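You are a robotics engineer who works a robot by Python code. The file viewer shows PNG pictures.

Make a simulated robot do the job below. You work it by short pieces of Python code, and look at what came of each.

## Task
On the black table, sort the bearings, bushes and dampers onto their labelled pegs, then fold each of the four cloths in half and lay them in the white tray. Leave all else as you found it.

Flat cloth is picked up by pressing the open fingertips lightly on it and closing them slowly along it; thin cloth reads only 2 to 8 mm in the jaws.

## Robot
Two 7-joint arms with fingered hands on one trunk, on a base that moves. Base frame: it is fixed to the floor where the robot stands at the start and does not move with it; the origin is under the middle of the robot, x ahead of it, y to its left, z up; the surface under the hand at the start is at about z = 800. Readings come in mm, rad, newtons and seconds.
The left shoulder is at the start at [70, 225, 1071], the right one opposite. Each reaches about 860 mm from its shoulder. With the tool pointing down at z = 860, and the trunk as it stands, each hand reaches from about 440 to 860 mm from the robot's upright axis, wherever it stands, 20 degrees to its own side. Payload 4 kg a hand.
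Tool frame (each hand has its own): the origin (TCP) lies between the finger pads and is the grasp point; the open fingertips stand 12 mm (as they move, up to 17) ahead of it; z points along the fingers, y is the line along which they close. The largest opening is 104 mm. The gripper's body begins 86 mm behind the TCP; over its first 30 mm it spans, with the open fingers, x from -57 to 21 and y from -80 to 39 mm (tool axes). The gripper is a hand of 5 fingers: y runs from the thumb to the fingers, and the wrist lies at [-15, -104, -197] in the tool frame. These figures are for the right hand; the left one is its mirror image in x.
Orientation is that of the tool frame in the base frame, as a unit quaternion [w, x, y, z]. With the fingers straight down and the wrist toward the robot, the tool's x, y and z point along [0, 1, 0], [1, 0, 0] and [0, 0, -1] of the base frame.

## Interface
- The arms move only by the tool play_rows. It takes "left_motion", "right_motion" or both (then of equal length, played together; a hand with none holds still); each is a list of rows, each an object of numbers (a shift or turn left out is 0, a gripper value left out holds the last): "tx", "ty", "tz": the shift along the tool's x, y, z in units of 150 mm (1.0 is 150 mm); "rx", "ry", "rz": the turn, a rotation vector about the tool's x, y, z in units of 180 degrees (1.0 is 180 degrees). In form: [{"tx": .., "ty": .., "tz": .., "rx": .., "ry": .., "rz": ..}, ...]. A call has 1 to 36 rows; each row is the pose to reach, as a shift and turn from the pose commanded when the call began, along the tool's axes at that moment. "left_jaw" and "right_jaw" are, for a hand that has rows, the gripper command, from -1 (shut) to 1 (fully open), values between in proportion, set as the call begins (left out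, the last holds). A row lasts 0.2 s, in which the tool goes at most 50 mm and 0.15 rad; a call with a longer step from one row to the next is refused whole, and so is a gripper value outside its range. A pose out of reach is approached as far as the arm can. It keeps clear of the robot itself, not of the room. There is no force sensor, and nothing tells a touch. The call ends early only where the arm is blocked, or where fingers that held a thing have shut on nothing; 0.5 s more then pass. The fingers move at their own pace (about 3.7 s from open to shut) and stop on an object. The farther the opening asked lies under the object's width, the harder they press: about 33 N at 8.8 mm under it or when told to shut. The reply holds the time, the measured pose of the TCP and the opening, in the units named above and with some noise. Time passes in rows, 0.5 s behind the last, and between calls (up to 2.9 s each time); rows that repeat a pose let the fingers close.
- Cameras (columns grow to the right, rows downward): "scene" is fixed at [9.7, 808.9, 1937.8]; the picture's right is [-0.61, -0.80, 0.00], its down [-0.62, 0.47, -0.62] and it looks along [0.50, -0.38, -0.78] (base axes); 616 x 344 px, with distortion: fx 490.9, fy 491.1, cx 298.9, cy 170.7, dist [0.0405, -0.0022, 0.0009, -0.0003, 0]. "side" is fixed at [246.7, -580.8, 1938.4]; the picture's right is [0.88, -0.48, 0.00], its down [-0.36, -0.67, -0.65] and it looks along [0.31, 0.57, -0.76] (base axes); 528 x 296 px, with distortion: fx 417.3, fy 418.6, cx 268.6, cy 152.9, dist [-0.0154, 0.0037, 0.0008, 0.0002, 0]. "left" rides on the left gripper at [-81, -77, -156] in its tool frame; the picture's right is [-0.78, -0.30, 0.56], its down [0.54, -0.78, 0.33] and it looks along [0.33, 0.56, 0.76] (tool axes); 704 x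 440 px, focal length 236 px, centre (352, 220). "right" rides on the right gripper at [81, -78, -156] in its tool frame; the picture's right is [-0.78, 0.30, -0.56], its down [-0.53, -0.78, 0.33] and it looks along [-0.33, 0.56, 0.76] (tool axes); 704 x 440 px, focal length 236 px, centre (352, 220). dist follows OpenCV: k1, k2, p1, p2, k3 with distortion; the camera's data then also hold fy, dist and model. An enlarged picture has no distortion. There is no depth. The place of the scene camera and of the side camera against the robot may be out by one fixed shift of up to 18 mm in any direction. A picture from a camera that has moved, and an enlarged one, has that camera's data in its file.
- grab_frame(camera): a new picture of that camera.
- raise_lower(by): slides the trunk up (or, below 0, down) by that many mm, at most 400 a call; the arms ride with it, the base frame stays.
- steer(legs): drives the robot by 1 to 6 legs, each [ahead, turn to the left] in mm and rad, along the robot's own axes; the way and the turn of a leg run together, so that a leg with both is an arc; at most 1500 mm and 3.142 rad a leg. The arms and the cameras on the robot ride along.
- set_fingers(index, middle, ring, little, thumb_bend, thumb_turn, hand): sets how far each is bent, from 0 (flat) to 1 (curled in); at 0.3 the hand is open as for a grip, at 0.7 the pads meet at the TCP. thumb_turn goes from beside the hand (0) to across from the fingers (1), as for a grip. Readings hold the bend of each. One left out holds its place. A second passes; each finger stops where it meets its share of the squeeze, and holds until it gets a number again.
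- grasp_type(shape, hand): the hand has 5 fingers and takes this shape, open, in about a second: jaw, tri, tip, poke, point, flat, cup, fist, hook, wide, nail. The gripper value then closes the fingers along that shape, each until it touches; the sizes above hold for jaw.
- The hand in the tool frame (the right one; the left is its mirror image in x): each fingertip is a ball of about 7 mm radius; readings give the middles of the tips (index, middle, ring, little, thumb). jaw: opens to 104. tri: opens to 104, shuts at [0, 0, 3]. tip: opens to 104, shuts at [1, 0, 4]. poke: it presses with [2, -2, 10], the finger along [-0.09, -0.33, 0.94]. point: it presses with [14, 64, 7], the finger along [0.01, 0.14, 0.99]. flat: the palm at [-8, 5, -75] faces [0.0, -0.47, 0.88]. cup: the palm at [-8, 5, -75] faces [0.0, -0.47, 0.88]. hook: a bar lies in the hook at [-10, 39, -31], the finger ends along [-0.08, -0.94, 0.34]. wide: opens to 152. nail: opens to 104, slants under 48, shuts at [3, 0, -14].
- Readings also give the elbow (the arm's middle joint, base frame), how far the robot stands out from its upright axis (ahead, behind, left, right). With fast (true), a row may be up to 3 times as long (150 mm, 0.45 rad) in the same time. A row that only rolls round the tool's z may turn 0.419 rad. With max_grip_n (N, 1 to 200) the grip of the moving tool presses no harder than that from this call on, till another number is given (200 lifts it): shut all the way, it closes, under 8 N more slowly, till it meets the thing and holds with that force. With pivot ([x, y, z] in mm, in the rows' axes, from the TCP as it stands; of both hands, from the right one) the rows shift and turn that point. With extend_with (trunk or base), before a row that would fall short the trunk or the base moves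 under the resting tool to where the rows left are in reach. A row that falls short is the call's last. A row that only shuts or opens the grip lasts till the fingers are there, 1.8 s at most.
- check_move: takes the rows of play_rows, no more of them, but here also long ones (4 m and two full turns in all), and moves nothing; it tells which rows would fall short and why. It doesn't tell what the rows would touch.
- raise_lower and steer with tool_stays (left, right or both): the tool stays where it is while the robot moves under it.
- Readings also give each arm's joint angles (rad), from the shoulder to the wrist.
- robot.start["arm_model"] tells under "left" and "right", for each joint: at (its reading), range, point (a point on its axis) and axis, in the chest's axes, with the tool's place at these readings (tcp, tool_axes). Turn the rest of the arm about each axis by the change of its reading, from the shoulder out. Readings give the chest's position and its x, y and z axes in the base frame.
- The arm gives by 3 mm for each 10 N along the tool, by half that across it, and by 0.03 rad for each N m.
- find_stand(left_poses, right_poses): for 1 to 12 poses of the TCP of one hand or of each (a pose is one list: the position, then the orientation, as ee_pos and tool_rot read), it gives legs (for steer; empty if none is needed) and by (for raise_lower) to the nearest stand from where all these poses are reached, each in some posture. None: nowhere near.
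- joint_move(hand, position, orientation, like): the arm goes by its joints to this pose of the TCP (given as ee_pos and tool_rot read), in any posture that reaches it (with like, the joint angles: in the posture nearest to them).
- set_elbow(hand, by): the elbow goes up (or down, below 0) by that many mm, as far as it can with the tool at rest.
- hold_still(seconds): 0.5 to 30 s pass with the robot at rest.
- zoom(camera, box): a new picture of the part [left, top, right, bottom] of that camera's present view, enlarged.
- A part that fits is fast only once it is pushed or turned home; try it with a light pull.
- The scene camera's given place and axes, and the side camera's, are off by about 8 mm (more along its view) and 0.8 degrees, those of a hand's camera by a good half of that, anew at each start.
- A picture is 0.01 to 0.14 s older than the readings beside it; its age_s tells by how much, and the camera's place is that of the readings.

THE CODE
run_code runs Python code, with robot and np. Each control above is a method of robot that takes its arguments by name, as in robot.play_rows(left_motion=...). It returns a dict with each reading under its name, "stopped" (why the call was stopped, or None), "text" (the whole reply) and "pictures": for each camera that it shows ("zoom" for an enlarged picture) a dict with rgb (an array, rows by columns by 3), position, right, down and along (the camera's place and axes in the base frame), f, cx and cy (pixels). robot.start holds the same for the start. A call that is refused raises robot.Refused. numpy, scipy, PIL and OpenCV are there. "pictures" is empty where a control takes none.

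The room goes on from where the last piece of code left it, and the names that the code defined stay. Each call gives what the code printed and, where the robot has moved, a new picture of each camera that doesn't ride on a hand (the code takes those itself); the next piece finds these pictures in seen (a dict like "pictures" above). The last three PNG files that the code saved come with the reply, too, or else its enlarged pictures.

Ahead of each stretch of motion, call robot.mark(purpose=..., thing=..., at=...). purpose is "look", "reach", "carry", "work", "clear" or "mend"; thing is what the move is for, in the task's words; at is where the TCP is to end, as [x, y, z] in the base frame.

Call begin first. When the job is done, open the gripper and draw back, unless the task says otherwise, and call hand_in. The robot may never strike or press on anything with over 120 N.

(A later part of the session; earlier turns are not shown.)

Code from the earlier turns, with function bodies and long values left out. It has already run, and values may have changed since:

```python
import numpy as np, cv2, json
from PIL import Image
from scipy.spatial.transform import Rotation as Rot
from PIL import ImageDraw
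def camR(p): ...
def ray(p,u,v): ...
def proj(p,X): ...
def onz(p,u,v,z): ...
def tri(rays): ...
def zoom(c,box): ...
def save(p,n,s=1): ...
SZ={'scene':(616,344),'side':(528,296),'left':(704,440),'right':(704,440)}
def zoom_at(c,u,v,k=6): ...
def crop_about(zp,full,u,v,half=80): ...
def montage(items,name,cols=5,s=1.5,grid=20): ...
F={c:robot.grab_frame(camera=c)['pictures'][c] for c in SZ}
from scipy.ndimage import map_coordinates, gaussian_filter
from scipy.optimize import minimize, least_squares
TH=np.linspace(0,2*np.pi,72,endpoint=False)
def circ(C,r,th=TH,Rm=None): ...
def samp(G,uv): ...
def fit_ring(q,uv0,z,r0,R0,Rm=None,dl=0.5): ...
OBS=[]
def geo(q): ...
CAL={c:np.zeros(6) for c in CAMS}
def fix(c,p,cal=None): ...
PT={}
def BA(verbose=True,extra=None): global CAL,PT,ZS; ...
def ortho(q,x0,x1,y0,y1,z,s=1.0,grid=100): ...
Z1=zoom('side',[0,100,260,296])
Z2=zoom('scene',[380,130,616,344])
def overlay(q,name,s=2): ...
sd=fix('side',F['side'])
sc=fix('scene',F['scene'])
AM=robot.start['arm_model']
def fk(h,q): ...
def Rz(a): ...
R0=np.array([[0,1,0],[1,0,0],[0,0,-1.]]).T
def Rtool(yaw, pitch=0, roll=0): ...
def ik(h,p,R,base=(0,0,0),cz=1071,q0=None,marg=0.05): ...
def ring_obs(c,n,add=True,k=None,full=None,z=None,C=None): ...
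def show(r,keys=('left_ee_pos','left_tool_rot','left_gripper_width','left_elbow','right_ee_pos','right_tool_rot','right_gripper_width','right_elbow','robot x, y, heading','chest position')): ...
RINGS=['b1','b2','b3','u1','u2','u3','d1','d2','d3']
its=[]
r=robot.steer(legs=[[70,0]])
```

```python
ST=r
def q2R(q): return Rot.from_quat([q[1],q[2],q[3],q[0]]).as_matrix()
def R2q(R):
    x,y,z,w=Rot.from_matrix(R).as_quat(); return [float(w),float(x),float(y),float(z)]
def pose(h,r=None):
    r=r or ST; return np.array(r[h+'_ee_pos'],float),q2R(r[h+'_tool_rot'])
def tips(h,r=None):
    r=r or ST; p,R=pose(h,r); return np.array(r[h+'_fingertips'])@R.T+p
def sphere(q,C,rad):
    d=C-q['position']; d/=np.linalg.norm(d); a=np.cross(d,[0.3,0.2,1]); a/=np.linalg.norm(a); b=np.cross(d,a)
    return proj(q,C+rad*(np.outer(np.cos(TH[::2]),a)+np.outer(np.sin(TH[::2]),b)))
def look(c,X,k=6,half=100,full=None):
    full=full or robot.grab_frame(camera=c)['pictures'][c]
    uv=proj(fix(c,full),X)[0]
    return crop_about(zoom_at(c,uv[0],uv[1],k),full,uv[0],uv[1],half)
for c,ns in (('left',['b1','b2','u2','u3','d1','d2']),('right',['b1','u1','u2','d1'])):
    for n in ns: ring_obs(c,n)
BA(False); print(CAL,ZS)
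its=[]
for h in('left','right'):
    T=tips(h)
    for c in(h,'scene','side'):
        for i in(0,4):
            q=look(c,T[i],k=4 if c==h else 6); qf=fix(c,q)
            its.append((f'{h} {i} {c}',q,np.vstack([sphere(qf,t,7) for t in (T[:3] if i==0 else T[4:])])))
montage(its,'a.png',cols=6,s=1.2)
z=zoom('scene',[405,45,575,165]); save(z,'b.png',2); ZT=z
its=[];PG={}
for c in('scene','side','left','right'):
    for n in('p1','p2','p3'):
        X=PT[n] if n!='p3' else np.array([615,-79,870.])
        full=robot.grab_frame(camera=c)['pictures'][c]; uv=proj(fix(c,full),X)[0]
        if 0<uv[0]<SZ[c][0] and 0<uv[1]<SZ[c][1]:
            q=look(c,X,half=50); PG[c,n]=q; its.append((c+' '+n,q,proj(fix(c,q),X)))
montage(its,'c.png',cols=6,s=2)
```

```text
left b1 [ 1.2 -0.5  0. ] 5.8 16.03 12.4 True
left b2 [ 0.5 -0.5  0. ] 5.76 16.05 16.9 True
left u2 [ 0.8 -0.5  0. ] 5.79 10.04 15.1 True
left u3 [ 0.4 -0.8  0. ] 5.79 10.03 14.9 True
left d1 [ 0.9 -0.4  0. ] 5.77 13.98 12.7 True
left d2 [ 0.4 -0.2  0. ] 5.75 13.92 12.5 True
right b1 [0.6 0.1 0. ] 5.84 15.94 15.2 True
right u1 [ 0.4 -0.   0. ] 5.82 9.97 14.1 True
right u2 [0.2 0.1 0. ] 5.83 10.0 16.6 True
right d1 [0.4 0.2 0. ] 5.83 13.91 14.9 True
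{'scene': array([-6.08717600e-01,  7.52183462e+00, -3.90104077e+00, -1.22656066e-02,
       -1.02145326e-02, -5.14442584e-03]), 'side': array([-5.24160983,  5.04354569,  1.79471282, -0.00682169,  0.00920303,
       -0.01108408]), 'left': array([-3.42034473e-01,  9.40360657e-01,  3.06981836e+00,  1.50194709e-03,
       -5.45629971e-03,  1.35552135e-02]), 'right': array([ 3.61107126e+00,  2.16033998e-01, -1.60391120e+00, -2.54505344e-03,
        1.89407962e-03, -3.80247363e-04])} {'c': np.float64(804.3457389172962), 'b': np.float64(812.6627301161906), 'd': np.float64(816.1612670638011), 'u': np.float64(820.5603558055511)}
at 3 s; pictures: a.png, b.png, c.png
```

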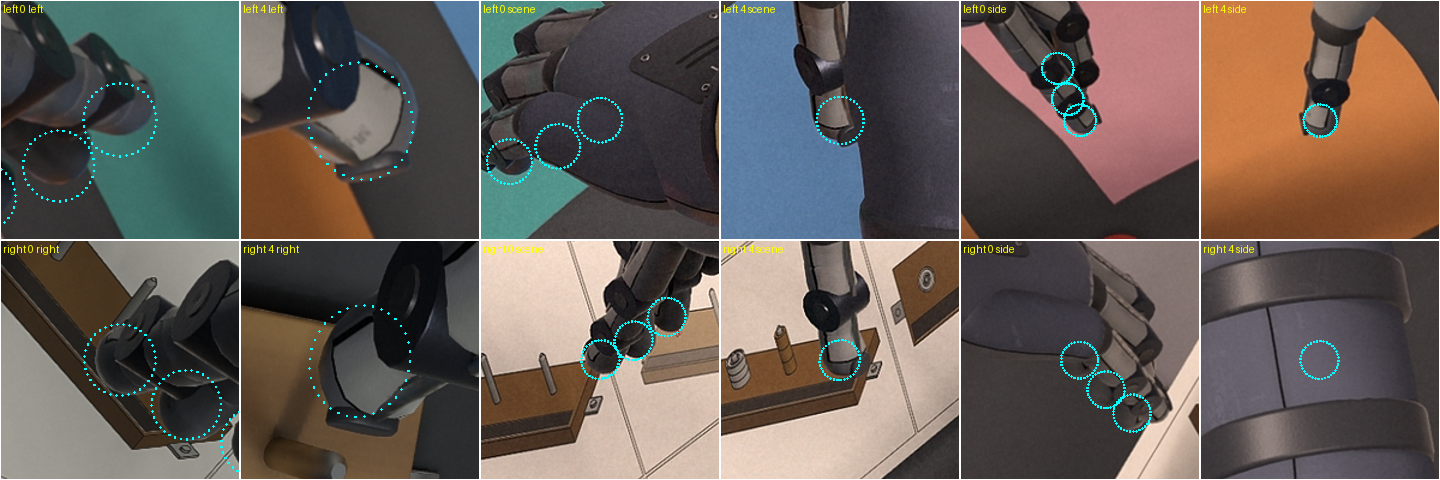

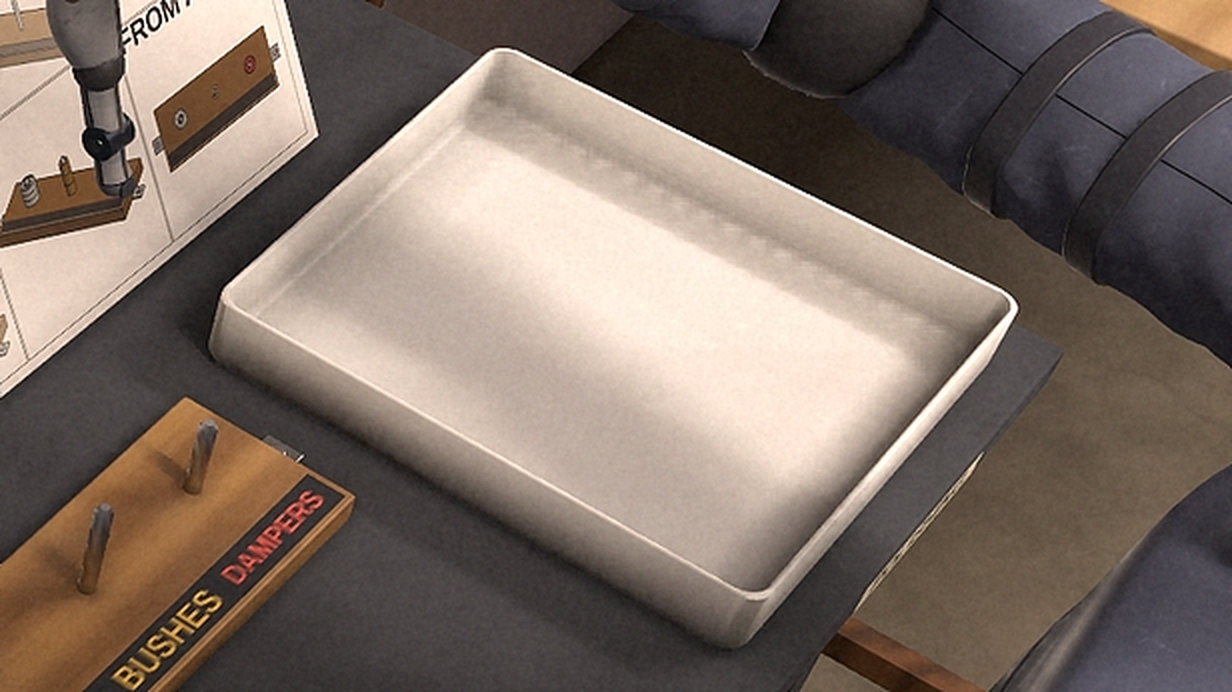

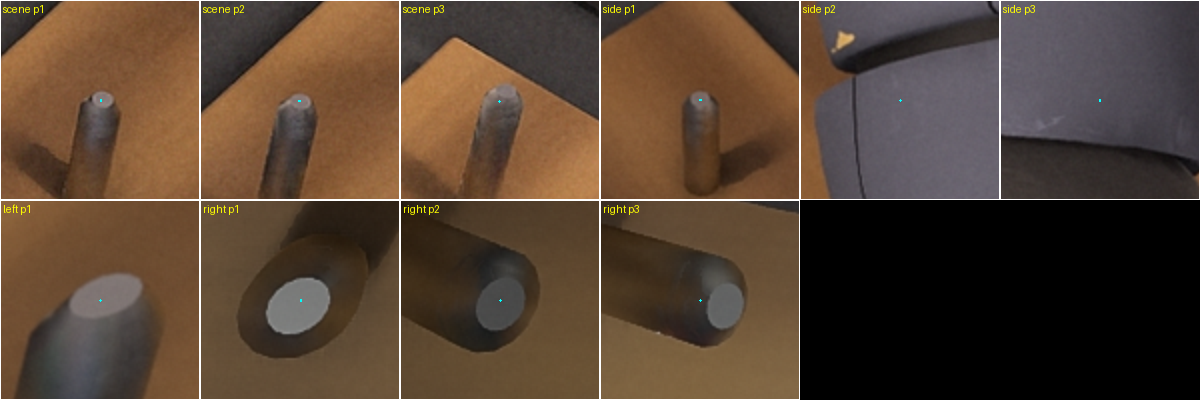

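```python
pm={('scene','p1'):(103,100),('scene','p2'):(301,101),('scene','p3'):(505,94),('side','p1'):(701,99),('left','p1'):(106,295),('right','p1'):(298,305),('right','p2'):(500,304),('right','p3'):(725,305)}
for k,m in pm.items(): OBS.append((k[0],geo(PG[k]),np.array([(m[0]%200+.5)/2-.5,(m[1]%200+.5)/2-.5]),k[1]))
TIPO=[]
for h,i,off in [('left',0,(1,-21)),('left',4,(4,-17)),('right',0,(12,2)),('right',4,(12,10))]:
    T=tips(h); q=look(h,T[i],k=4); uv=proj(fix(h,q),T[i])[0]+np.array(off)/1.2
    TIPO.append((h,geo(q),uv,T[i]))
for h,i,c,off in [('left',4,'side',(0,0)),('left',4,'scene',(-3,0)),('right',4,'scene',(0,2)),('right',0,'scene',(0,2))]:
    T=tips(h); q=look(c,T[i]); uv=proj(fix(c,q),T[i])[0]+np.array(off)/1.2
    TIPO.append((c,geo(q),uv,T[i]))
def ex(cal,pt,zs):
    return np.concatenate([(proj(fix(c,g,cal),X)[0]-uv)/g['f']*np.linalg.norm(X-g['position'])/1.5 for c,g,uv,X in TIPO])
BA(True,ex); print(ex(CAL,PT,ZS).round(1))

CMD={}
def plan(wps,start,acc=13.,lat=22.):
    # wps: list of (dict hand->(p,R), speed mm/row, blend mm)
    hs=list(start); K=300.
    def vec(d,prev):
        out=[]
        for j,h in enumerate(hs):
            if h in d: out.append(np.r_[d[h][0],K*Rot.from_matrix(d[h][1]@start[h][1].T).as_rotvec()])
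            else: out.append(prev[6*j:6*j+6])
        return np.concatenate(out)
    V=[vec(start,None)]
    for w in wps: V.append(vec(w[0],V[-1]))
    V=np.array(V)
    nrm=lambda d: np.linalg.norm(d.reshape(d.shape[:-1]+(-1,3)),axis=-1).max(-1)
    L=nrm(np.diff(V,axis=0)); pts=[V[0]]; vs=[wps[0][1]]
    bl=[0]+[min(wps[i][2],L[i]*(0.95 if i==0 else .5),L[i+1]*(0.95 if i==len(wps)-2 else .5)) for i in range(len(wps)-1)]+[0]
    for i in range(len(wps)):
        d=(V[i+1]-V[i])/max(L[i],1e-9); a=V[i]+d*bl[i]; b=V[i+1]-d*bl[i+1]
        n=max(int(nrm(b-a)*2),1)
        for t in np.arange(1,n+1)/n: pts.append(a+(b-a)*t); vs.append(wps[i][1])
        if bl[i+1]>0:
            c=V[i+1]+(V[i+2]-V[i+1])/L[i+1]*bl[i+1]; n=max(int(bl[i+1]*4),2)
            for t in np.arange(1,n+1)/n:
                pts.append((1-t)**2*b+2*t*(1-t)*V[i+1]+t*t*c); vs.append(wps[i][1]*(1-t)+wps[i+1][1]*t)
    pts=np.array(pts); vs=np.array(vs,float); ds=nrm(np.diff(pts,axis=0))
    keep=np.r_[True,ds>1e-6]; pts=pts[keep]; vs=vs[keep]; ds=nrm(np.diff(pts,axis=0))
    if len(ds)>2:
        tg=np.diff(pts,axis=0)/ds[:,None]; kap=nrm(np.diff(tg,axis=0))/(.5*(ds[1:]+ds[:-1]))
        vs[1:-1]=np.minimum(vs[1:-1],np.sqrt(lat/np.maximum(kap,1e-6)))
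    vs[0]=min(vs[0],3); vs[-1]=min(vs[-1],2)
    for i in range(1,len(vs)): vs[i]=min(vs[i],np.sqrt(vs[i-1]**2+2*acc*ds[i-1]))
    for i in range(len(vs)-2,-1,-1): vs[i]=min(vs[i],np.sqrt(vs[i+1]**2+2*acc*ds[i]))
    t=np.r_[0,np.cumsum(ds/(.5*(vs[1:]+vs[:-1])))]; N=max(int(np.ceil(t[-1])),1)
    X=np.array([np.interp(np.arange(1,N+1)/N*t[-1],t,pts[:,k]) for k in range(pts.shape[1])]).T
    return {h:[(x[6*j:6*j+3],Rot.from_rotvec(x[6*j+3:6*j+6]/K).as_matrix()@start[h][1]) for x in X] for j,h in enumerate(hs)}
def torows(poses,s):
    out=[]
    for p,R in poses:
        t=s[1].T@(p-s[0])/150; v=Rot.from_matrix(s[1].T@R).as_rotvec()/np.pi
        out.append(dict(zip(('tx','ty','tz','rx','ry','rz'),map(float,np.r_[t,v]))))
    return out
def jaw(w): return float(np.clip(2*w/104-1,-1,1))
def go(wps,check=False,usecmd=False,hold=0,**kw):
    global ST
    hs=[h for h in('left','right') if any(h in w[0] for w in wps)]
    start={h:(CMD[h] if usecmd and h in CMD else pose(h)) for h in hs}
    tr=plan(wps,start)
    for h in hs: tr[h]+= [tr[h][-1]]*hold
    n=len(tr[hs[0]])
    if check:
        st=max(1,int(np.ceil(n/36)))
        r=robot.check_move(**{h+'_motion':torows(tr[h][::-1][::st][::-1],start[h]) for h in hs}); print(n,'rows:',r['text']); return r
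    for i in range(0,n,36):
        r=robot.play_rows(**{h+'_motion':torows(tr[h][i:i+36],start[h]) for h in hs},**kw); ST=r
        for h in hs: start[h]=CMD[h]=tr[h][i:i+36][-1]
        if r['stopped']: print('STOPPED',r['text']); break
    for h in hs:
        p,R=pose(h); print(h,n,'rows t',r['time_s'],'at',p,'err',(p-CMD[h][0]).round(1),'rot',np.degrees(Rot.from_matrix(R@CMD[h][1].T).as_rotvec()).round(2),'w',r[h+'_gripper_width'],'elbow',r[h+'_elbow'])
    return r
def L(p,yaw=0,pitch=0,roll=0): return {'left':(np.array(p,float),Rtool(yaw,pitch,roll))}
def Rr(p,yaw=0,pitch=0,roll=0): return {'right':(np.array(p,float),Rtool(yaw,pitch,roll))}
w=[({**L([PT['b2'][0],PT['b2'][1],870],-10),**Rr([480,-300,990],30)},42,0)]
go(w,check=True)
zt=fix('scene',ZT)
for n,(u,v) in dict(FR=(497,38),NR=(1026,300),NL=(757,605),FL=(215,297)).items(): print(n,[onz(zt,u/2,v/2,z).round() for z in (845,855)])
print(onz(zt,735/2,655/2,802),onz(zt,203/2,358/2,802))
```

```text
scene [-0.5  6.8 -6. ] [-0.77 -0.62 -0.33]
side [-6.4  5.4  1.9] [-0.35  0.53 -0.66]
left [-0.8  2.1  3. ] [ 0.07 -0.34  0.74]
right [ 2.6  0.4 -2.1] [-0.09  0.09 -0.02]
b1 [821.6 157.1 812.5] [0.9 0.8 1. ]
b2 [517.8 221.8 812.6] [0.7 0.7 1. ]
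b3 [730.6 565.4 812.5] [1.1 0.9 1. ]
bFL [498.1 503.5 804.7] [0.9 0.9 1.2]
bFR [546.8 259.4 803.9] [0.8 0.7 1.1]
bNL [250.4 456.  804.1] [0.8 0.8 1.2]
bNR [299.9 212.4 804.5] [0.9 1.  1.2]
cardNL [717.9  57.6 807.6] [1.1 0.9 1.5]
cardT [ 865.6   81.1 1066.9] [1.2 0.9 1. ]
d1 [728.7 200.  816.1] [0.8 0.7 1. ]
d2 [543.5 454.2 816.1] [0.8 0.7 1. ]
d3 [536.  522.9 816.1] [0.9 0.9 1. ]
gFL [812.  552.2 804.9] [1.3 1.  1.2]
gFR [843.6 305.3 803.9] [1.1 0.9 1.1]
gNL [561.6 522.  804.1] [1.  1.  1.2]
gNR [593.9 275.3 804.3] [0.8 0.7 1.1]
oFL [454.5 798.1 804.2] [1.3 1.8 1.2]
oFR [482.3 551.2 804.2] [1.2 1.1 1.2]
oNR [232.4 525.3 804.2] [1.1 1.6 1.2]
p1 [580.9 106.5 860.4] [0.7 0.7 1. ]
p2 [597.9  13.3 884.5] [0.8 0.7 1.1]
p3 [615.  -79.7 872.1] [0.8 0.8 1.2]
pFL [743.9 865.3 804.4] [1.5 1.4 1.2]
pFR [797.2 621.8 804. ] [1.3 1.1 1.2]
pNL [497.  813.4 804. ] [1.2 1.3 1.2]
pNR [551.  570.4 804.1] [1.1 1.  1.2]
u1 [715.9  97.8 820.4] [0.8 0.7 1. ]
u2 [649.8 188.9 820.4] [0.8 0.7 1. ]
u3 [467.4 122.4 820.4] [0.7 0.7 1. ]
{'c': np.float64(804.2453078018103), 'b': np.float64(812.5490022339953), 'd': np.float64(816.0818096059276), 'u': np.float64(820.4364890260113)} {'b': np.float64(16.062922364735858), 'd': np.float64(13.875762759173972), 'u': np.float64(10.050410608465024)} 26.887506414290208
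[ 0.2  1.9 -0.1  0.8 -0.9 -0.2 -0.4 -1.2  0.8  0.2  0.7 -0.5  0.3 -0.7
  0.4 -0.7]
13 rows: every row is in reach
left fingertips at the last pose, as now bent (base frame): [[572.0, 206.0, 869.0], [576.0, 222.0, 868.0], [580.0, 239.0, 872.0], [579.0, 254.0, 891.0], [458.0, 232.0, 869.0]]
right fingertips at the last pose, as now bent (base frame): [[525.0, -266.0, 988.0], [535.0, -280.0, 987.0], [543.0, -295.0, 991.0], [549.0, -309.0, 1010.0], [427.0, -330.0, 989.0]]
FR [array([ 754., -467.,  845.]), array([ 747., -455.,  855.])]
NR [array([ 428., -526.,  845.]), array([ 424., -514.,  855.])]
NL [array([ 376., -231.,  845.]), array([ 373., -222.,  855.])]
FL [array([ 697., -174.,  845.]), array([ 691., -164.,  855.])]
[ 375.86588256 -236.25610477  802.        ] [ 693.37760256 -171.83266177  802.        ]
at 3 s; pictures: scene, side, 240_zoom.png, 242_zoom.png, 244_zoom.png
```

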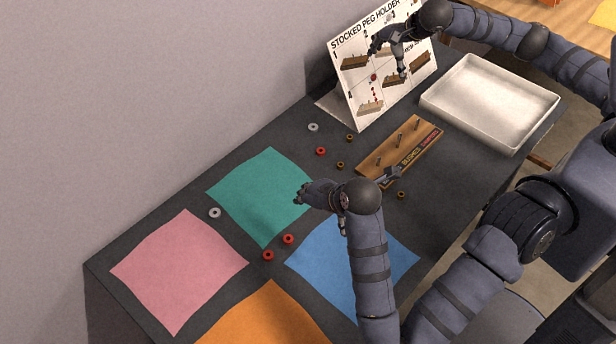

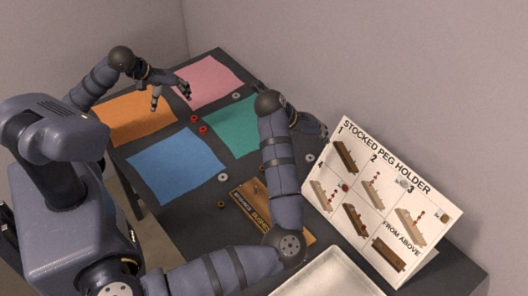

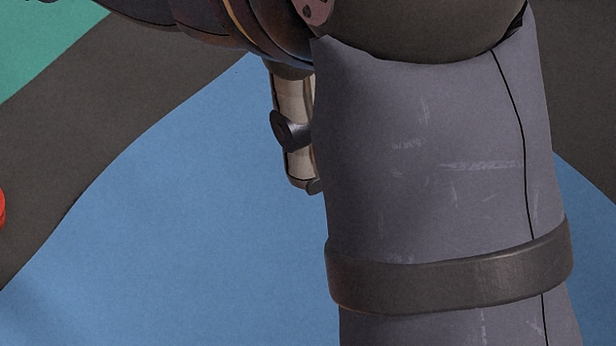

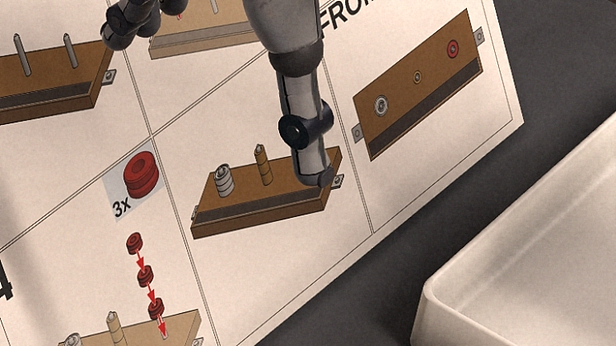

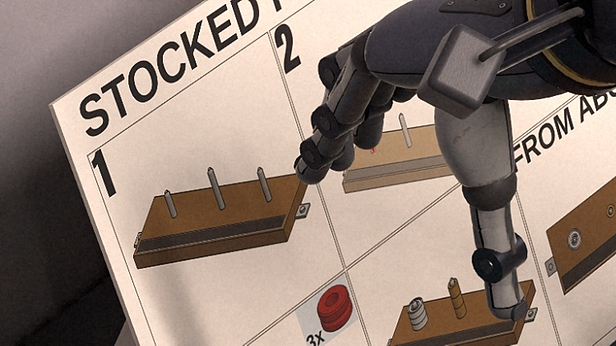

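```python
robot.mark(purpose='reach',thing='bearing',at=[518,220,817])
ST=robot.grasp_type(shape='tri',hand='left'); print(ST['left_fingertips'],ST['left_bend'])
r=go([({**L([518,220,862],-5),**Rr([480,-300,990],30)},42,0)],left_jaw=jaw(50))
print(r['left_fingertips'],r['left_bend'],r['left_joint angles'])
its=[]
for c,ns in (('left',['b2','u3','u2','d1','u1','b1']),('right',['b1','u1','u2','u3','d1'])):
    for n in ns:
        o=ring_obs(c,n)
        if o: its.append(o[0])
montage(its,'a.png',cols=6,s=1)
save(robot.grab_frame(camera='left')['pictures']['left'],'b.png',1.5)
save(robot.grab_frame(camera='right')['pictures']['right'],'c.png',1.5)
```

```text
[[-9.5, 58.1, 3.0], [9.0, 59.7, 5.0], [24.7, -7.9, -50.6], [37.2, -9.1, -54.7], [-0.5, -58.6, 1.3]] [0.31, 0.3, 0.92, 0.92, 0.3, 0.97]
left 13 rows t 7.2 at [518.  219.3 861.3] err [ 0.  -0.7 -0.7] rot [ 0.01  0.16 -0.19] w 48.4 elbow [216.0, 453.0, 943.0]
right 13 rows t 7.2 at [ 480.  -300.7  989. ] err [ 0.  -0.7 -1. ] rot [ 0.1  -0.06 -0.  ] w 103.8 elbow [150.0, -555.0, 1178.0]
[[-10.1, 32.2, 3.7], [9.0, 32.8, 4.3], [25.6, -6.6, -54.6], [37.2, -7.5, -62.2], [0.6, -32.7, 2.7]] [0.51, 0.51, 0.95, 0.96, 0.52, 1.0] [0.255, 0.787, -0.438, 2.299, 0.487, -1.504, 0.695]
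left b2 [ 0.6 -0.3  0. ] 5.8 16.04 14.3 True
left u3 [ 0.7 -0.2  0. ] 5.81 10.04 18.7 True
left u2 [ 0.6 -0.1  0. ] 5.85 10.03 14.3 True
left d1 [ 0.5 -0.   0. ] 5.8 14.06 11.2 True
left u1 [ 0.5 -0.   0. ] 5.83 10.03 12.7 True
left b1 [0.5 0.  0. ] 5.84 16.05 11.6 True
right b1 [-0.9 -2.4  0. ] 5.82 15.97 10.7 True
right u1 [-0.5 -2.   0. ] 5.83 9.98 9.9 True
right u3 [ 0.1 -2.2  0. ] 5.86 9.96 11.7 True
at 7 s; pictures: scene, side, a.png, b.png, c.png
```

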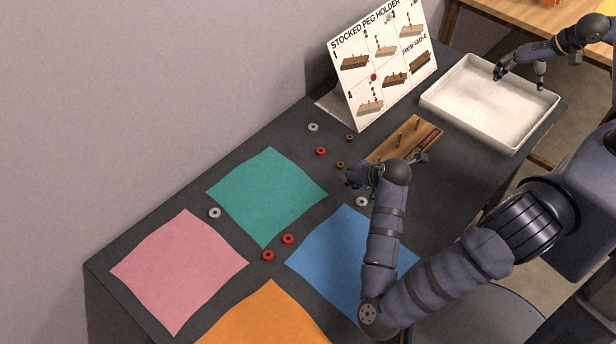

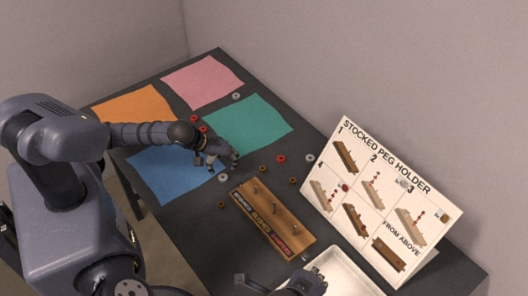

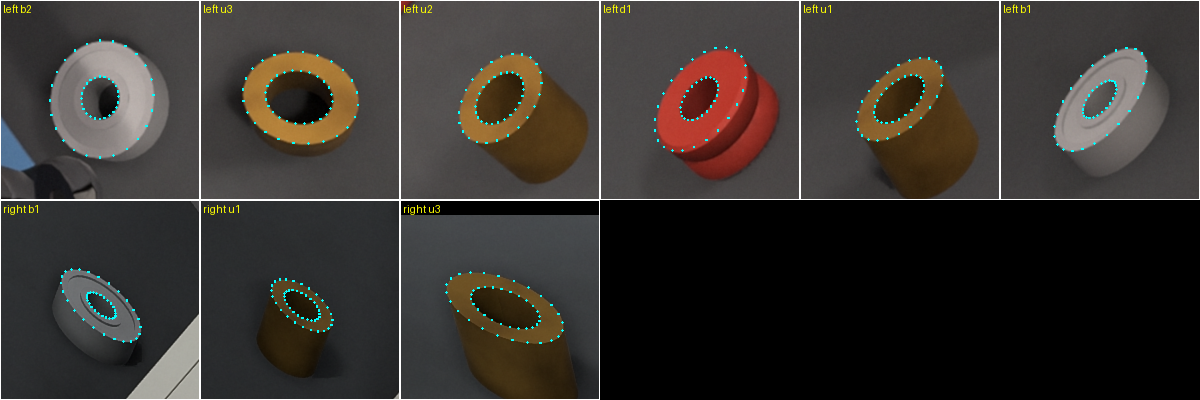

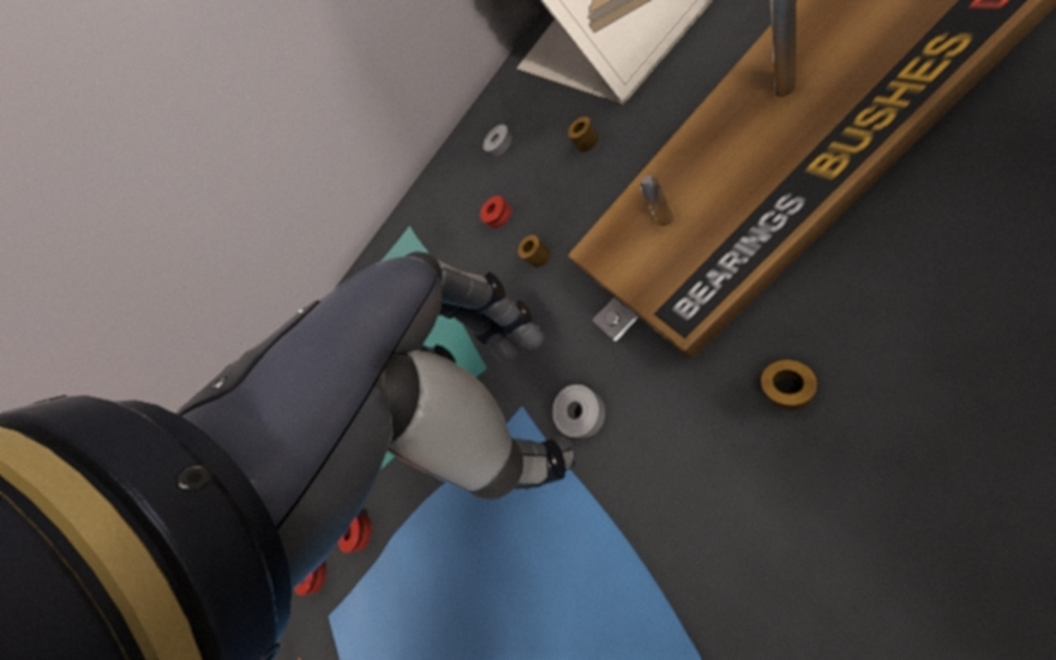

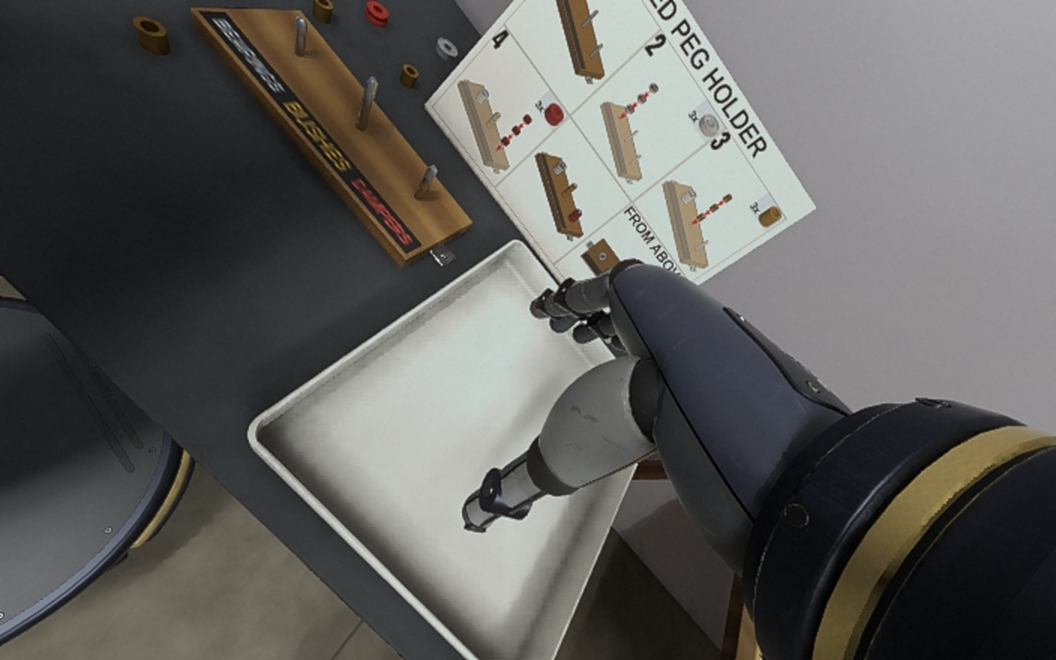

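```python
BA(False,ex); print({c:(CAL[c][:3].round(1),np.degrees(CAL[c][3:]).round(2)) for c in CAL},ZS)
for n in RINGS+['p1','p2','p3']: print(n,PT[n].round(1))
its=[]
for n,R_,hs in [('b2',16,np.arange(8,16,.1)),('b1',16,np.arange(8,16,.1)),('u2',10,np.arange(15,25,.1)),('u1',10,np.arange(15,25,.1)),('d1',14,np.arange(11,19,.1))]:
    q=look('left',PT[n]-[0,0,6],k=4,half=110); qf=fix('left',q); G=gaussian_filter(q['rgb'].astype(float).max(2),1)
    a0=np.arctan2(*(qf['position']-PT[n])[1::-1]); th=a0+np.linspace(-1,1,30)
    s=[(samp(G,proj(qf,circ(PT[n]-[0,0,h-.4],R_,th)))-samp(G,proj(qf,circ(PT[n]-[0,0,h+.4],R_,th)))).mean() for h in hs]
    h=hs[np.argmax(s)]; print(n,round(h,1),round(max(s),1),'table',round(PT[n][2]-h,1))
    its.append((n,q,np.vstack([proj(qf,circ(PT[n],R_)[::3]),proj(qf,circ(PT[n]-[0,0,h],R_,th[::3]))])))
T=tips('left')
for c in('left','side','right'):
    q=look(c,T[[0,4]].mean(0),k=3 if c=='left' else 6,half=110); its.append((c,q,np.vstack([sphere(fix(c,q),t,7) for t in T[[0,1,4]]])))
montage(its,'a.png',cols=4,s=1.6)
```

```text
{'scene': (array([ 1.9,  6.8, -7.5]), array([-0.77, -0.74, -0.36])), 'side': (array([-5.2,  6. ,  0.3]), array([-0.33,  0.51, -0.74])), 'left': (array([-0.3,  2.2,  3.4]), array([ 0.07, -0.39,  0.65])), 'right': (array([ 3. ,  0.5, -1.5]), array([ 0.04,  0.05, -0.01]))} {'c': np.float64(803.6183710904584), 'b': np.float64(811.8867448192278), 'd': np.float64(815.4836526885348), 'u': np.float64(819.6900138904011)}
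b1 [822.9 157.4 811.9]
b2 [518.5 221.8 811.9]
b3 [731.2 566.2 811.9]
u1 [717.1  97.8 819.7]
u2 [650.8 188.9 819.7]
u3 [468.1 122.1 819.6]
d1 [729.7 200.2 815.5]
d2 [543.8 454.4 815.5]
d3 [536.3 523.3 815.5]
p1 [581.7 106.3 859.6]
p2 [598.9  13.  883.8]
p3 [616.1 -80.1 871.4]
b2 10.4 13.2 table 801.5
b1 9.8 11.9 table 802.1
u2 15.8 1.4 table 803.9
u1 15.0 2.1 table 804.7
d1 12.3 23.1 table 803.2
at 7 s; pictures: a.png
```

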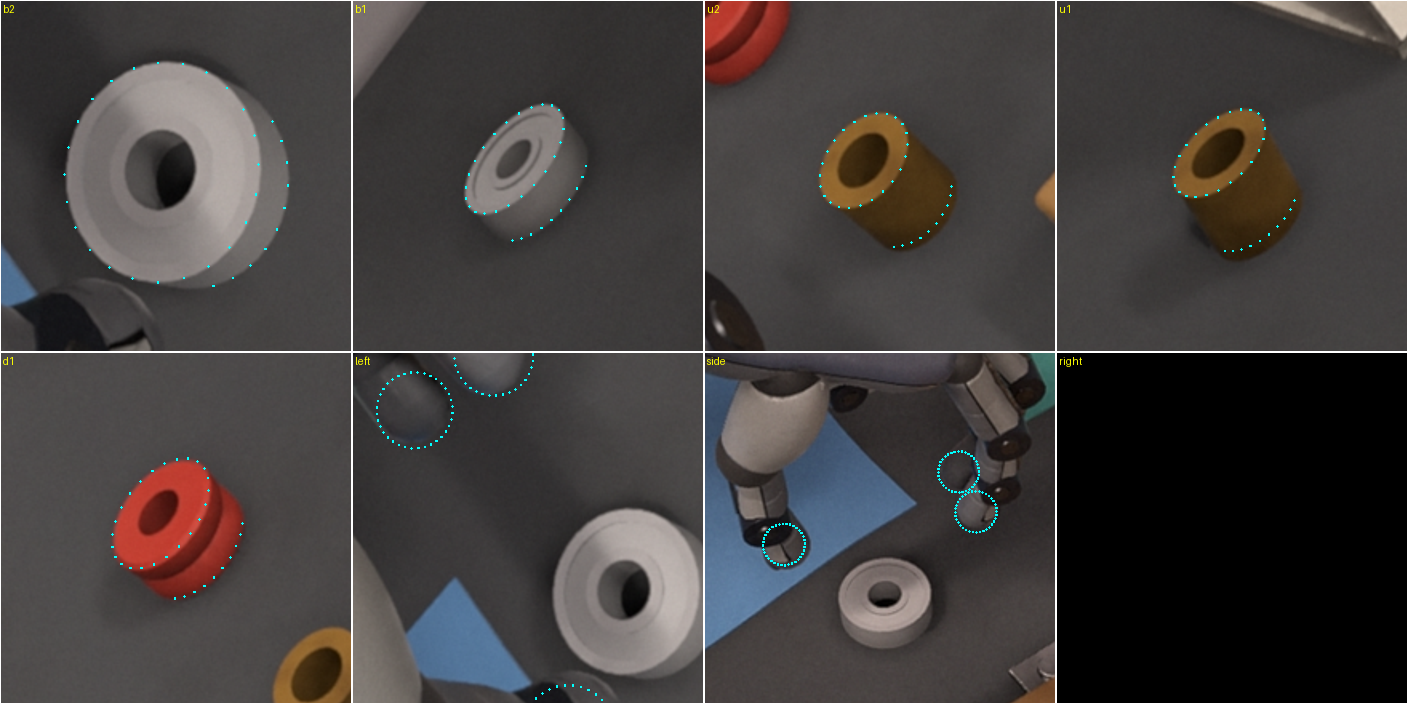

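```python
PITCH=1.0
def tcp_for(n,yaw,z): 
    p=PT[n]-Rz(yaw)@np.array([1.0,0,0]); p[2]=z; return p
def shut(h='left',n=10,rows=1,w=None):
    global ST
    kw={h+'_motion':[{}]*rows,h+'_jaw':-1.0 if w is None else jaw(w)}
    if n: kw['max_grip_n']=n
    ST=robot.play_rows(**kw); print('t',ST['time_s'],ST['stopped'],'w',ST[h+'_gripper_width'],ST[h+'_ee_pos'],ST[h+'_fingertips']); return ST
RR={'b':(5.82,16.03),'d':(5.8,14.0),'u':(5.82,10.03)}
def held(kind,C,name='a.png',others=('side','scene','right')):
    # fit centre and tilt of the ring's top face in the left camera
    q=look('left',C,k=4,half=130); qf=fix('left',q); G=gaussian_filter(q['rgb'].astype(float).max(2),1.0); r0,R1=RR[kind]
    def sc(x,dl=.4):
        Cc=C+x[:3]; Rm=Rot.from_rotvec([x[3]/20,x[4]/20,0]).as_matrix()
        a=samp(G,proj(qf,circ(Cc,r0+dl,Rm=Rm)))-samp(G,proj(qf,circ(Cc,r0-dl,Rm=Rm))); b=samp(G,proj(qf,circ(Cc,R1-dl,Rm=Rm)))-samp(G,proj(qf,circ(Cc,R1+dl,Rm=Rm)))
        f=lambda t: np.sign(t)*(np.sqrt(np.abs(t)+1)-1)
        return -(f(a).mean()+f(b).mean())
    g=min(((sc(np.array([dx,dy,0,0,0]),.7),dx,dy) for dx in np.arange(-6,6.1,.5) for dy in np.arange(-6,6.1,.5)))
    x=np.array([g[1],g[2],0,0,0.])
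    r2=minimize(lambda y:sc(np.r_[y,0,0,0]),x[:2],method='Nelder-Mead',options=dict(initial_simplex=np.vstack([x[:2],x[:2]+np.eye(2)*.4]))); x[:2]=r2.x; Cflat=C+x[:3]
    for k in range(3): x=minimize(sc,x,method='Nelder-Mead',options=dict(initial_simplex=np.vstack([x,x+np.eye(5)*.6]),maxiter=1500)).x
    Cc=C+x[:3]; Rm=Rot.from_rotvec([x[3]/20,x[4]/20,0]).as_matrix(); p,R=pose('left')
    print('flat fit',Cflat.round(1),'score',round(-r2.fun,1),'in tool',(R.T@(Cflat-p)).round(1),'| free fit',Cc.round(1),'tilt',np.degrees(x[3:]/20).round(1),'score',round(-sc(x),1))
    its=[('left',q,np.vstack([proj(qf,circ(Cc,r0,Rm=Rm)[::3]),proj(qf,circ(Cc,R1,Rm=Rm)[::3])]))]
    for c in others:
        q=look(c,Cflat,half=130); its.append((c,q,proj(fix(c,q),circ(Cflat,R1)[::6])))
    if name: montage(its,name,cols=4,s=1.35)
    return Cflat,Cc,np.degrees(x[3:]/20)
r=go([(L(tcp_for('b2',-5,826),-5,PITCH),22,6),(L(tcp_for('b2',-5,812.3),-5,PITCH),7,0)])
print(r['left_fingertips'])
r=shut()
H=held('b',PT['b2'])
```

```text
left 5 rows t 8.5 at [517.6 222.2 813.3] err [0.1 0.3 1. ] rot [-0.2  -0.05  0.29] w 48.4 elbow [189.0, 451.0, 934.0]
[[-10.1, 32.2, 3.7], [9.0, 32.8, 4.3], [25.6, -6.6, -54.6], [37.2, -7.5, -62.2], [0.6, -32.7, 2.7]]
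t 10.6 None w 22.3 [517.2, 222.2, 813.3] [[-8.5, 14.7, 3.9], [8.9, 16.0, 4.3], [24.8, -7.2, -60.8], [35.7, -7.7, -66.6], [0.2, -24.1, 2.6]]
flat fit [515.9 223.  811.9] score 10.0 in tool [ 0.7 -1.4  1.4] | free fit [515.8 222.9 812.1] tilt [ 0.6 -0.1] score 10.1
at 11 s; pictures: scene, side, a.png
```

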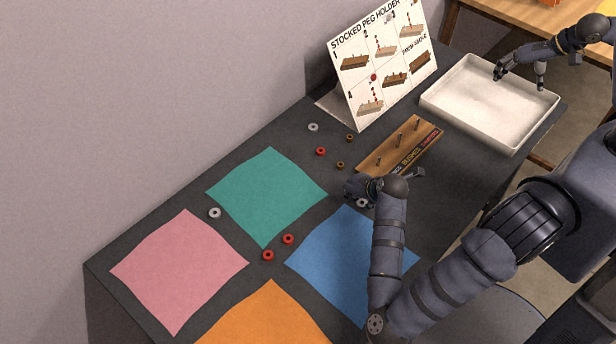

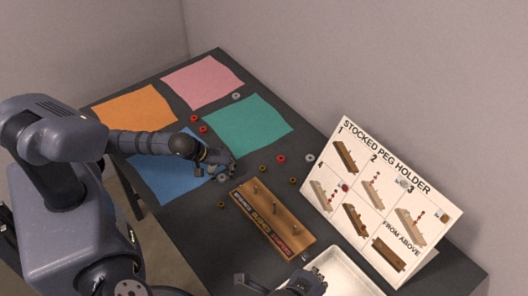

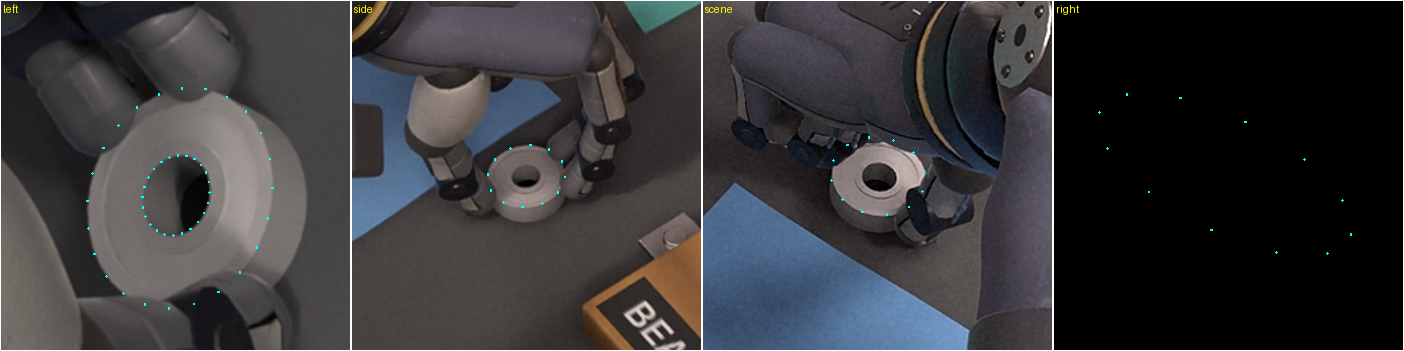

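```python
p,R=pose('left'); OFF=R.T@(H[0]-p)
def over(peg,ztop,yaw,off): 
    R=Rtool(yaw,PITCH); return np.array([PT[peg][0],PT[peg][1],ztop])-R@off
robot.mark(purpose='carry',thing='bearing',at=[582,106,835])
t=over('p1',878,-5,OFF)
r=go([(L(p+[0,0,14],-5,PITCH),10,5),(L([p[0],p[1],897],-5,PITCH),35,45),(L([t[0],t[1],897],-5,PITCH),35,20),(L(t,-5,PITCH),15,0)])
print(r['left_fingertips'])
p,R=pose('left'); H=held('b',p+R@OFF)
q=look('left',PT['p1'],half=60); q2=look('right',PT['p1'],half=60)
montage([('left',q,proj(fix('left',q),circ(PT['p1'],2.2)[::6])),('right',q2,proj(fix('right',q2),circ(PT['p1'],2.2)[::6]))],'b.png',cols=2,s=3)
```

```text
left 10 rows t 13.0 at [583.2 105.8 879.2] err [ 0.2  0.3 -0.2] rot [-0.19  0.28 -0.11] w 23.6 elbow [319.0, 349.0, 922.0]
[[-8.5, 14.7, 3.9], [8.9, 16.0, 4.3], [24.5, -5.0, -65.3], [37.0, -6.0, -69.7], [0.2, -24.1, 2.6]]
flat fit [582.  106.2 877.8] score 5.0 in tool [ 0.3 -1.3  1.4] | free fit [582.8 106.8 876.4] tilt [2.4 1.2] score 5.1
at 13 s; pictures: scene, side, a.png, b.png
```

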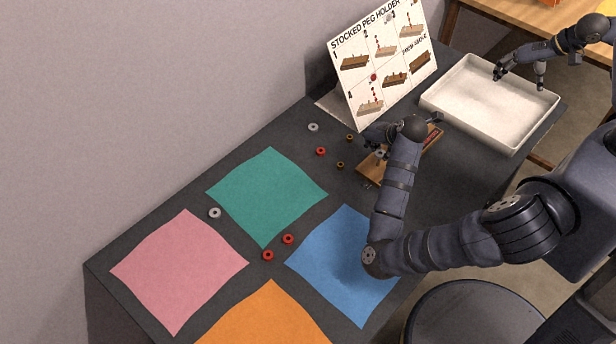

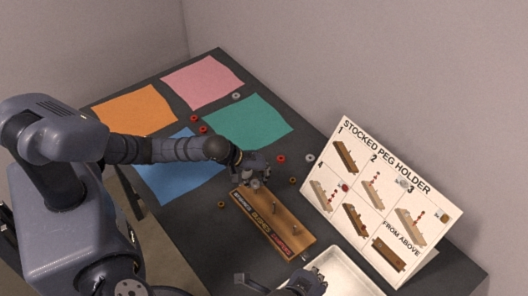

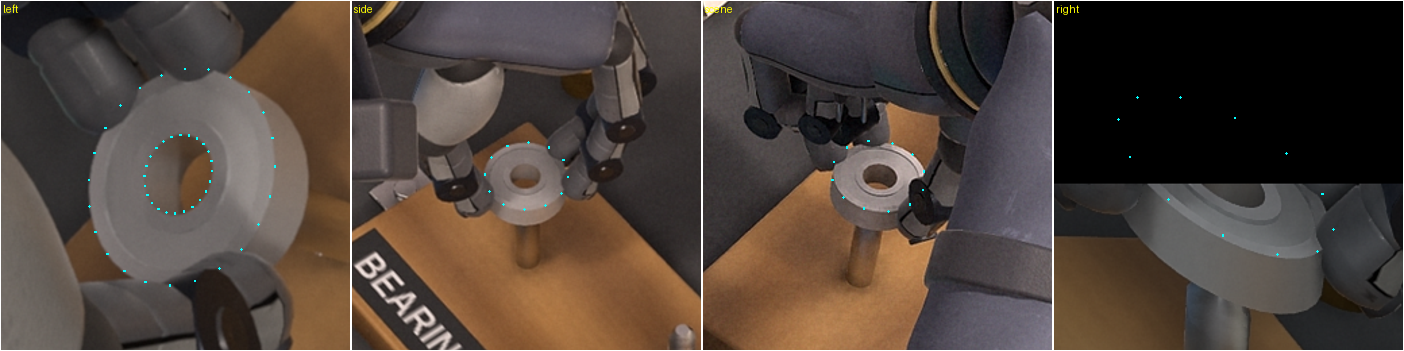

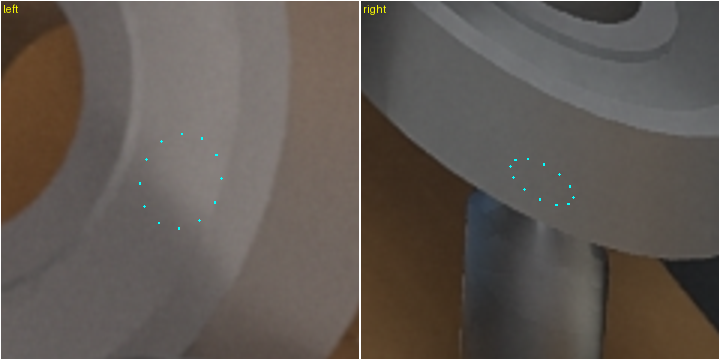

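```python
OFF=R.T@(H[0]-p)
t=over('p1',833,-5,OFF)
r=go([(L([t[0],t[1],858],-5,PITCH),9,0),(L(t,-5,PITCH),12,0)])
p,R=pose('left'); H=held('b',p+R@OFF)
for n,yaw in [('b1',0),('b1',8),('b3',25),('b3',15)]:
    q,e,el=ik('left',PT[n],Rtool(yaw,1),(72,0,0),1170,q0=ST['left_joint angles']); print(n,q.round(2),round(e,1),el.round())
```

```text
left 5 rows t 14.4 at [583.2 105.9 833.9] err [ 0.2  0.  -0.5] rot [-0.05 -0.38 -0.11] w 23.6 elbow [296.0, 354.0, 909.0]
flat fit [582.  106.4 832.5] score 5.6 in tool [ 0.4 -1.3  1.4] | free fit [581.6 106.1 833.1] tilt [1.6 2. ] score 5.8
b1 [ 0.97  0.18 -0.68  0.86  0.38 -1.04  0.42] 0.1 [420. 271. 998.]
b1 [ 0.97  0.15 -0.67  0.86  0.26 -1.09  0.59] 0.1 [421. 261. 997.]
b3 [ 0.79  0.76 -0.38  0.86  0.65 -0.96  0.24] 0.1 [ 329.  446. 1011.]
b3 [ 0.82  0.78 -0.4   0.8   0.84 -0.92 -0.03] 0.0 [ 330.  451. 1019.]
at 14 s; pictures: scene, side, a.png
```

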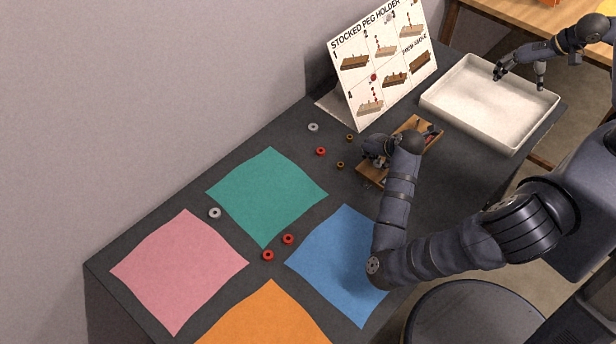

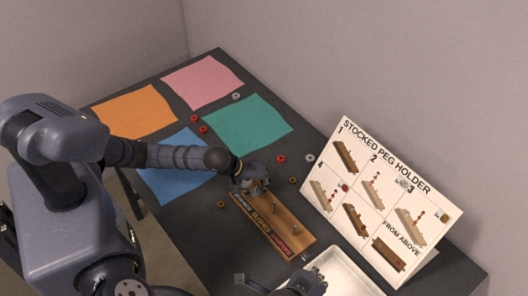

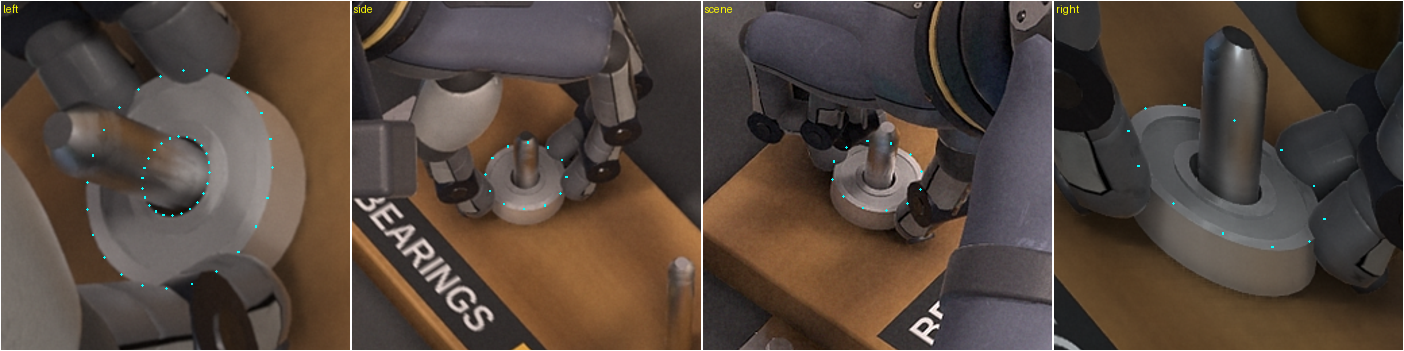

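```python
def release(w=48,h='left'):
    return shut(h,n=None,w=w)
robot.mark(purpose='clear',thing='bearing',at=[583,106,885])
release(48)
p,R=pose('left')
robot.mark(purpose='reach',thing='bearing',at=[822,157,813])
g=tcp_for('b1',-5,812.3)
r=go([(L([p[0],p[1],900],-5,PITCH),30,22),(L([g[0],g[1],880],-5,PITCH),42,35),(L([g[0],g[1],835],-5,PITCH),22,0)])
o=ring_obs('left','b1')
its=[o[0]]+[(c,look(c,PT['p1']-[0,0,25])) for c in('side','scene','right')]
montage(its,'a.png',cols=4,s=1.5)
save(robot.grab_frame(camera='left')['pictures']['left'],'b.png',1.2)
```

```text
t 16.1 None w 46.2 [583.2, 105.5, 834.3] [[-8.4, 31.1, 3.7], [8.1, 31.1, 3.9], [25.0, -7.1, -55.6], [36.7, -7.8, -62.9], [0.7, -31.9, 2.6]]
left 13 rows t 19.1 at [822.1 158.  834.3] err [ 0.2  0.5 -0.7] rot [ 0.21  0.02 -0.1 ] w 46.2 elbow [421.0, 275.0, 1004.0]
left b1 [1.3 0.2 0. ] 5.81 16.12 13.5 True
at 19 s; pictures: scene, side, a.png, b.png
```

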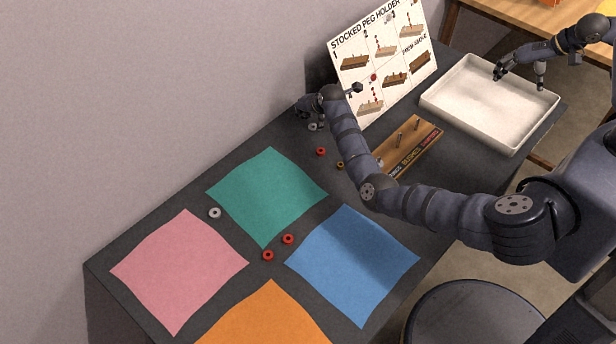

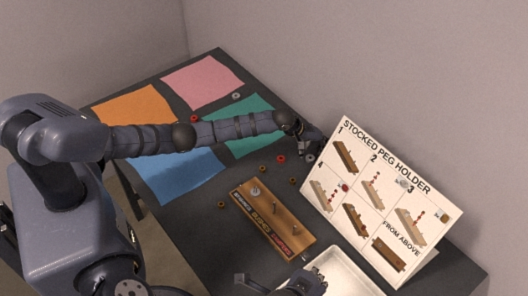

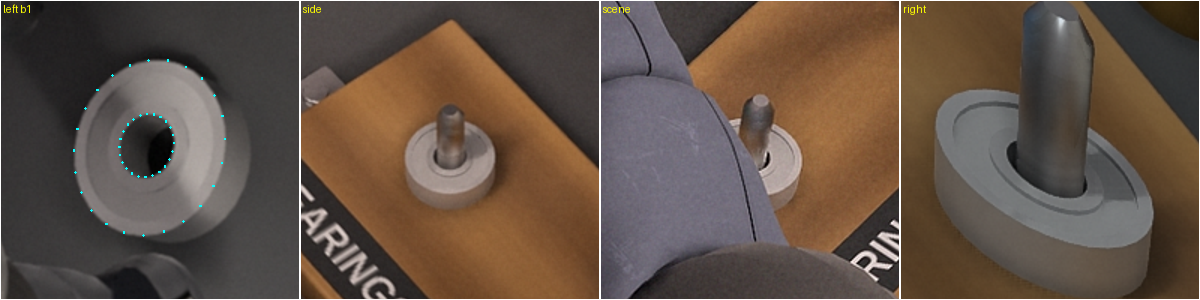

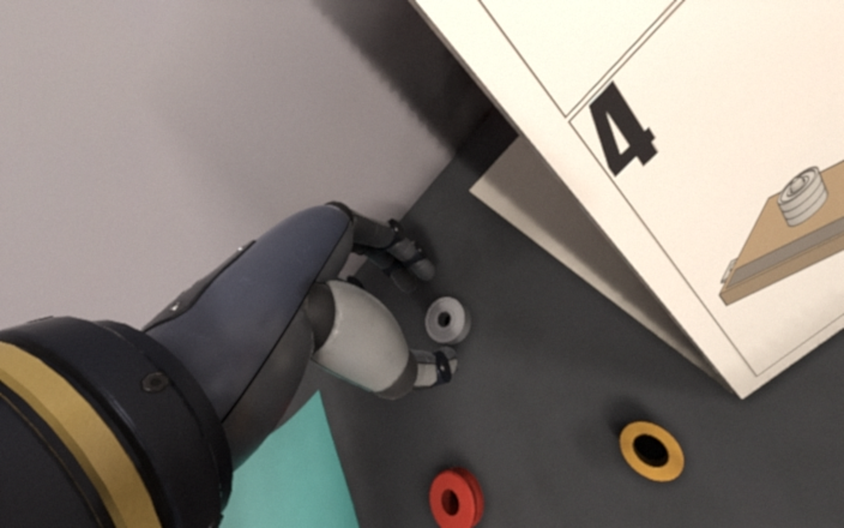

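```python
def pick(C,yaw,z,kind,n=10):
    g=C-Rtool(yaw,PITCH)@np.array([0.5,-1.0,0]); g[2]=z
    go([(L(g,yaw,PITCH),10,0)]); shut(n=n)
    H=held(kind,C,name='a.png'); p,R=pose('left'); return R.T@(H[0]-p),H
def carry(peg,kind,yaw0,yaw1,off,hgt,thing,via=None,zc=None):
    p,R=pose('left'); zt=PT[peg][2]+hgt+7
    t=over(peg,zt,yaw1,off); zc=zc or t[2]+22
    robot.mark(purpose='carry',thing=thing,at=[float(round(t[0])),float(round(t[1])),845])
    w=[(L(p+[0,0,12],yaw0,PITCH),11,5),(L([p[0],p[1],zc],yaw0,PITCH),38,50)]+(via or [])+[(L([t[0],t[1],zc],yaw1,PITCH),42,20),(L(t,yaw1,PITCH),15,0)]
    go(w); p,R=pose('left'); H=held(kind,p+R@off,name='b.png'); print('peg',PT[peg].round(1)); return R.T@(H[0]-p),H
OFF,H=pick(o[1],-5,812.8,'b')
if np.abs(OFF[:2]).max()<4 and ST['left_gripper_width']>18:
    OFF,H=carry('p1','b',-5,-5,OFF,10,'bearing')
```

```text
left 3 rows t 20.3 at [824.6 157.  813.8] err [-0.6 -0.   1. ] rot [-0.19  0.28  0.38] w 46.5 elbow [421.0, 268.0, 1003.0]
t 22.2 None w 20.1 [823.9, 156.7, 813.9] [[-9.5, 13.6, 3.9], [8.9, 16.2, 4.1], [25.3, -7.2, -60.8], [35.4, -7.8, -66.8], [1.3, -22.9, 3.2]]
flat fit [823.5 158.4 811.9] score 10.5 in tool [ 1.7 -0.5  2. ] | free fit [823.3 158.2 812.3] tilt [ 0.7 -0.5] score 10.7
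left 12 rows t 25.1 at [581.8 105.5 875.7] err [-0.3  1.  -2.9] rot [ 0.03 -0.3  -0.11] w 20.1 elbow [315.0, 350.0, 920.0]
flat fit [581.8 107.  873.7] score 4.7 in tool [ 1.5 -0.1  2. ] | free fit [581.4 106.6 874.5] tilt [ 0.5 -1.2] score 5.0
peg [581.7 106.3 859.6]
at 25 s; pictures: scene, side, a.png, b.png
```

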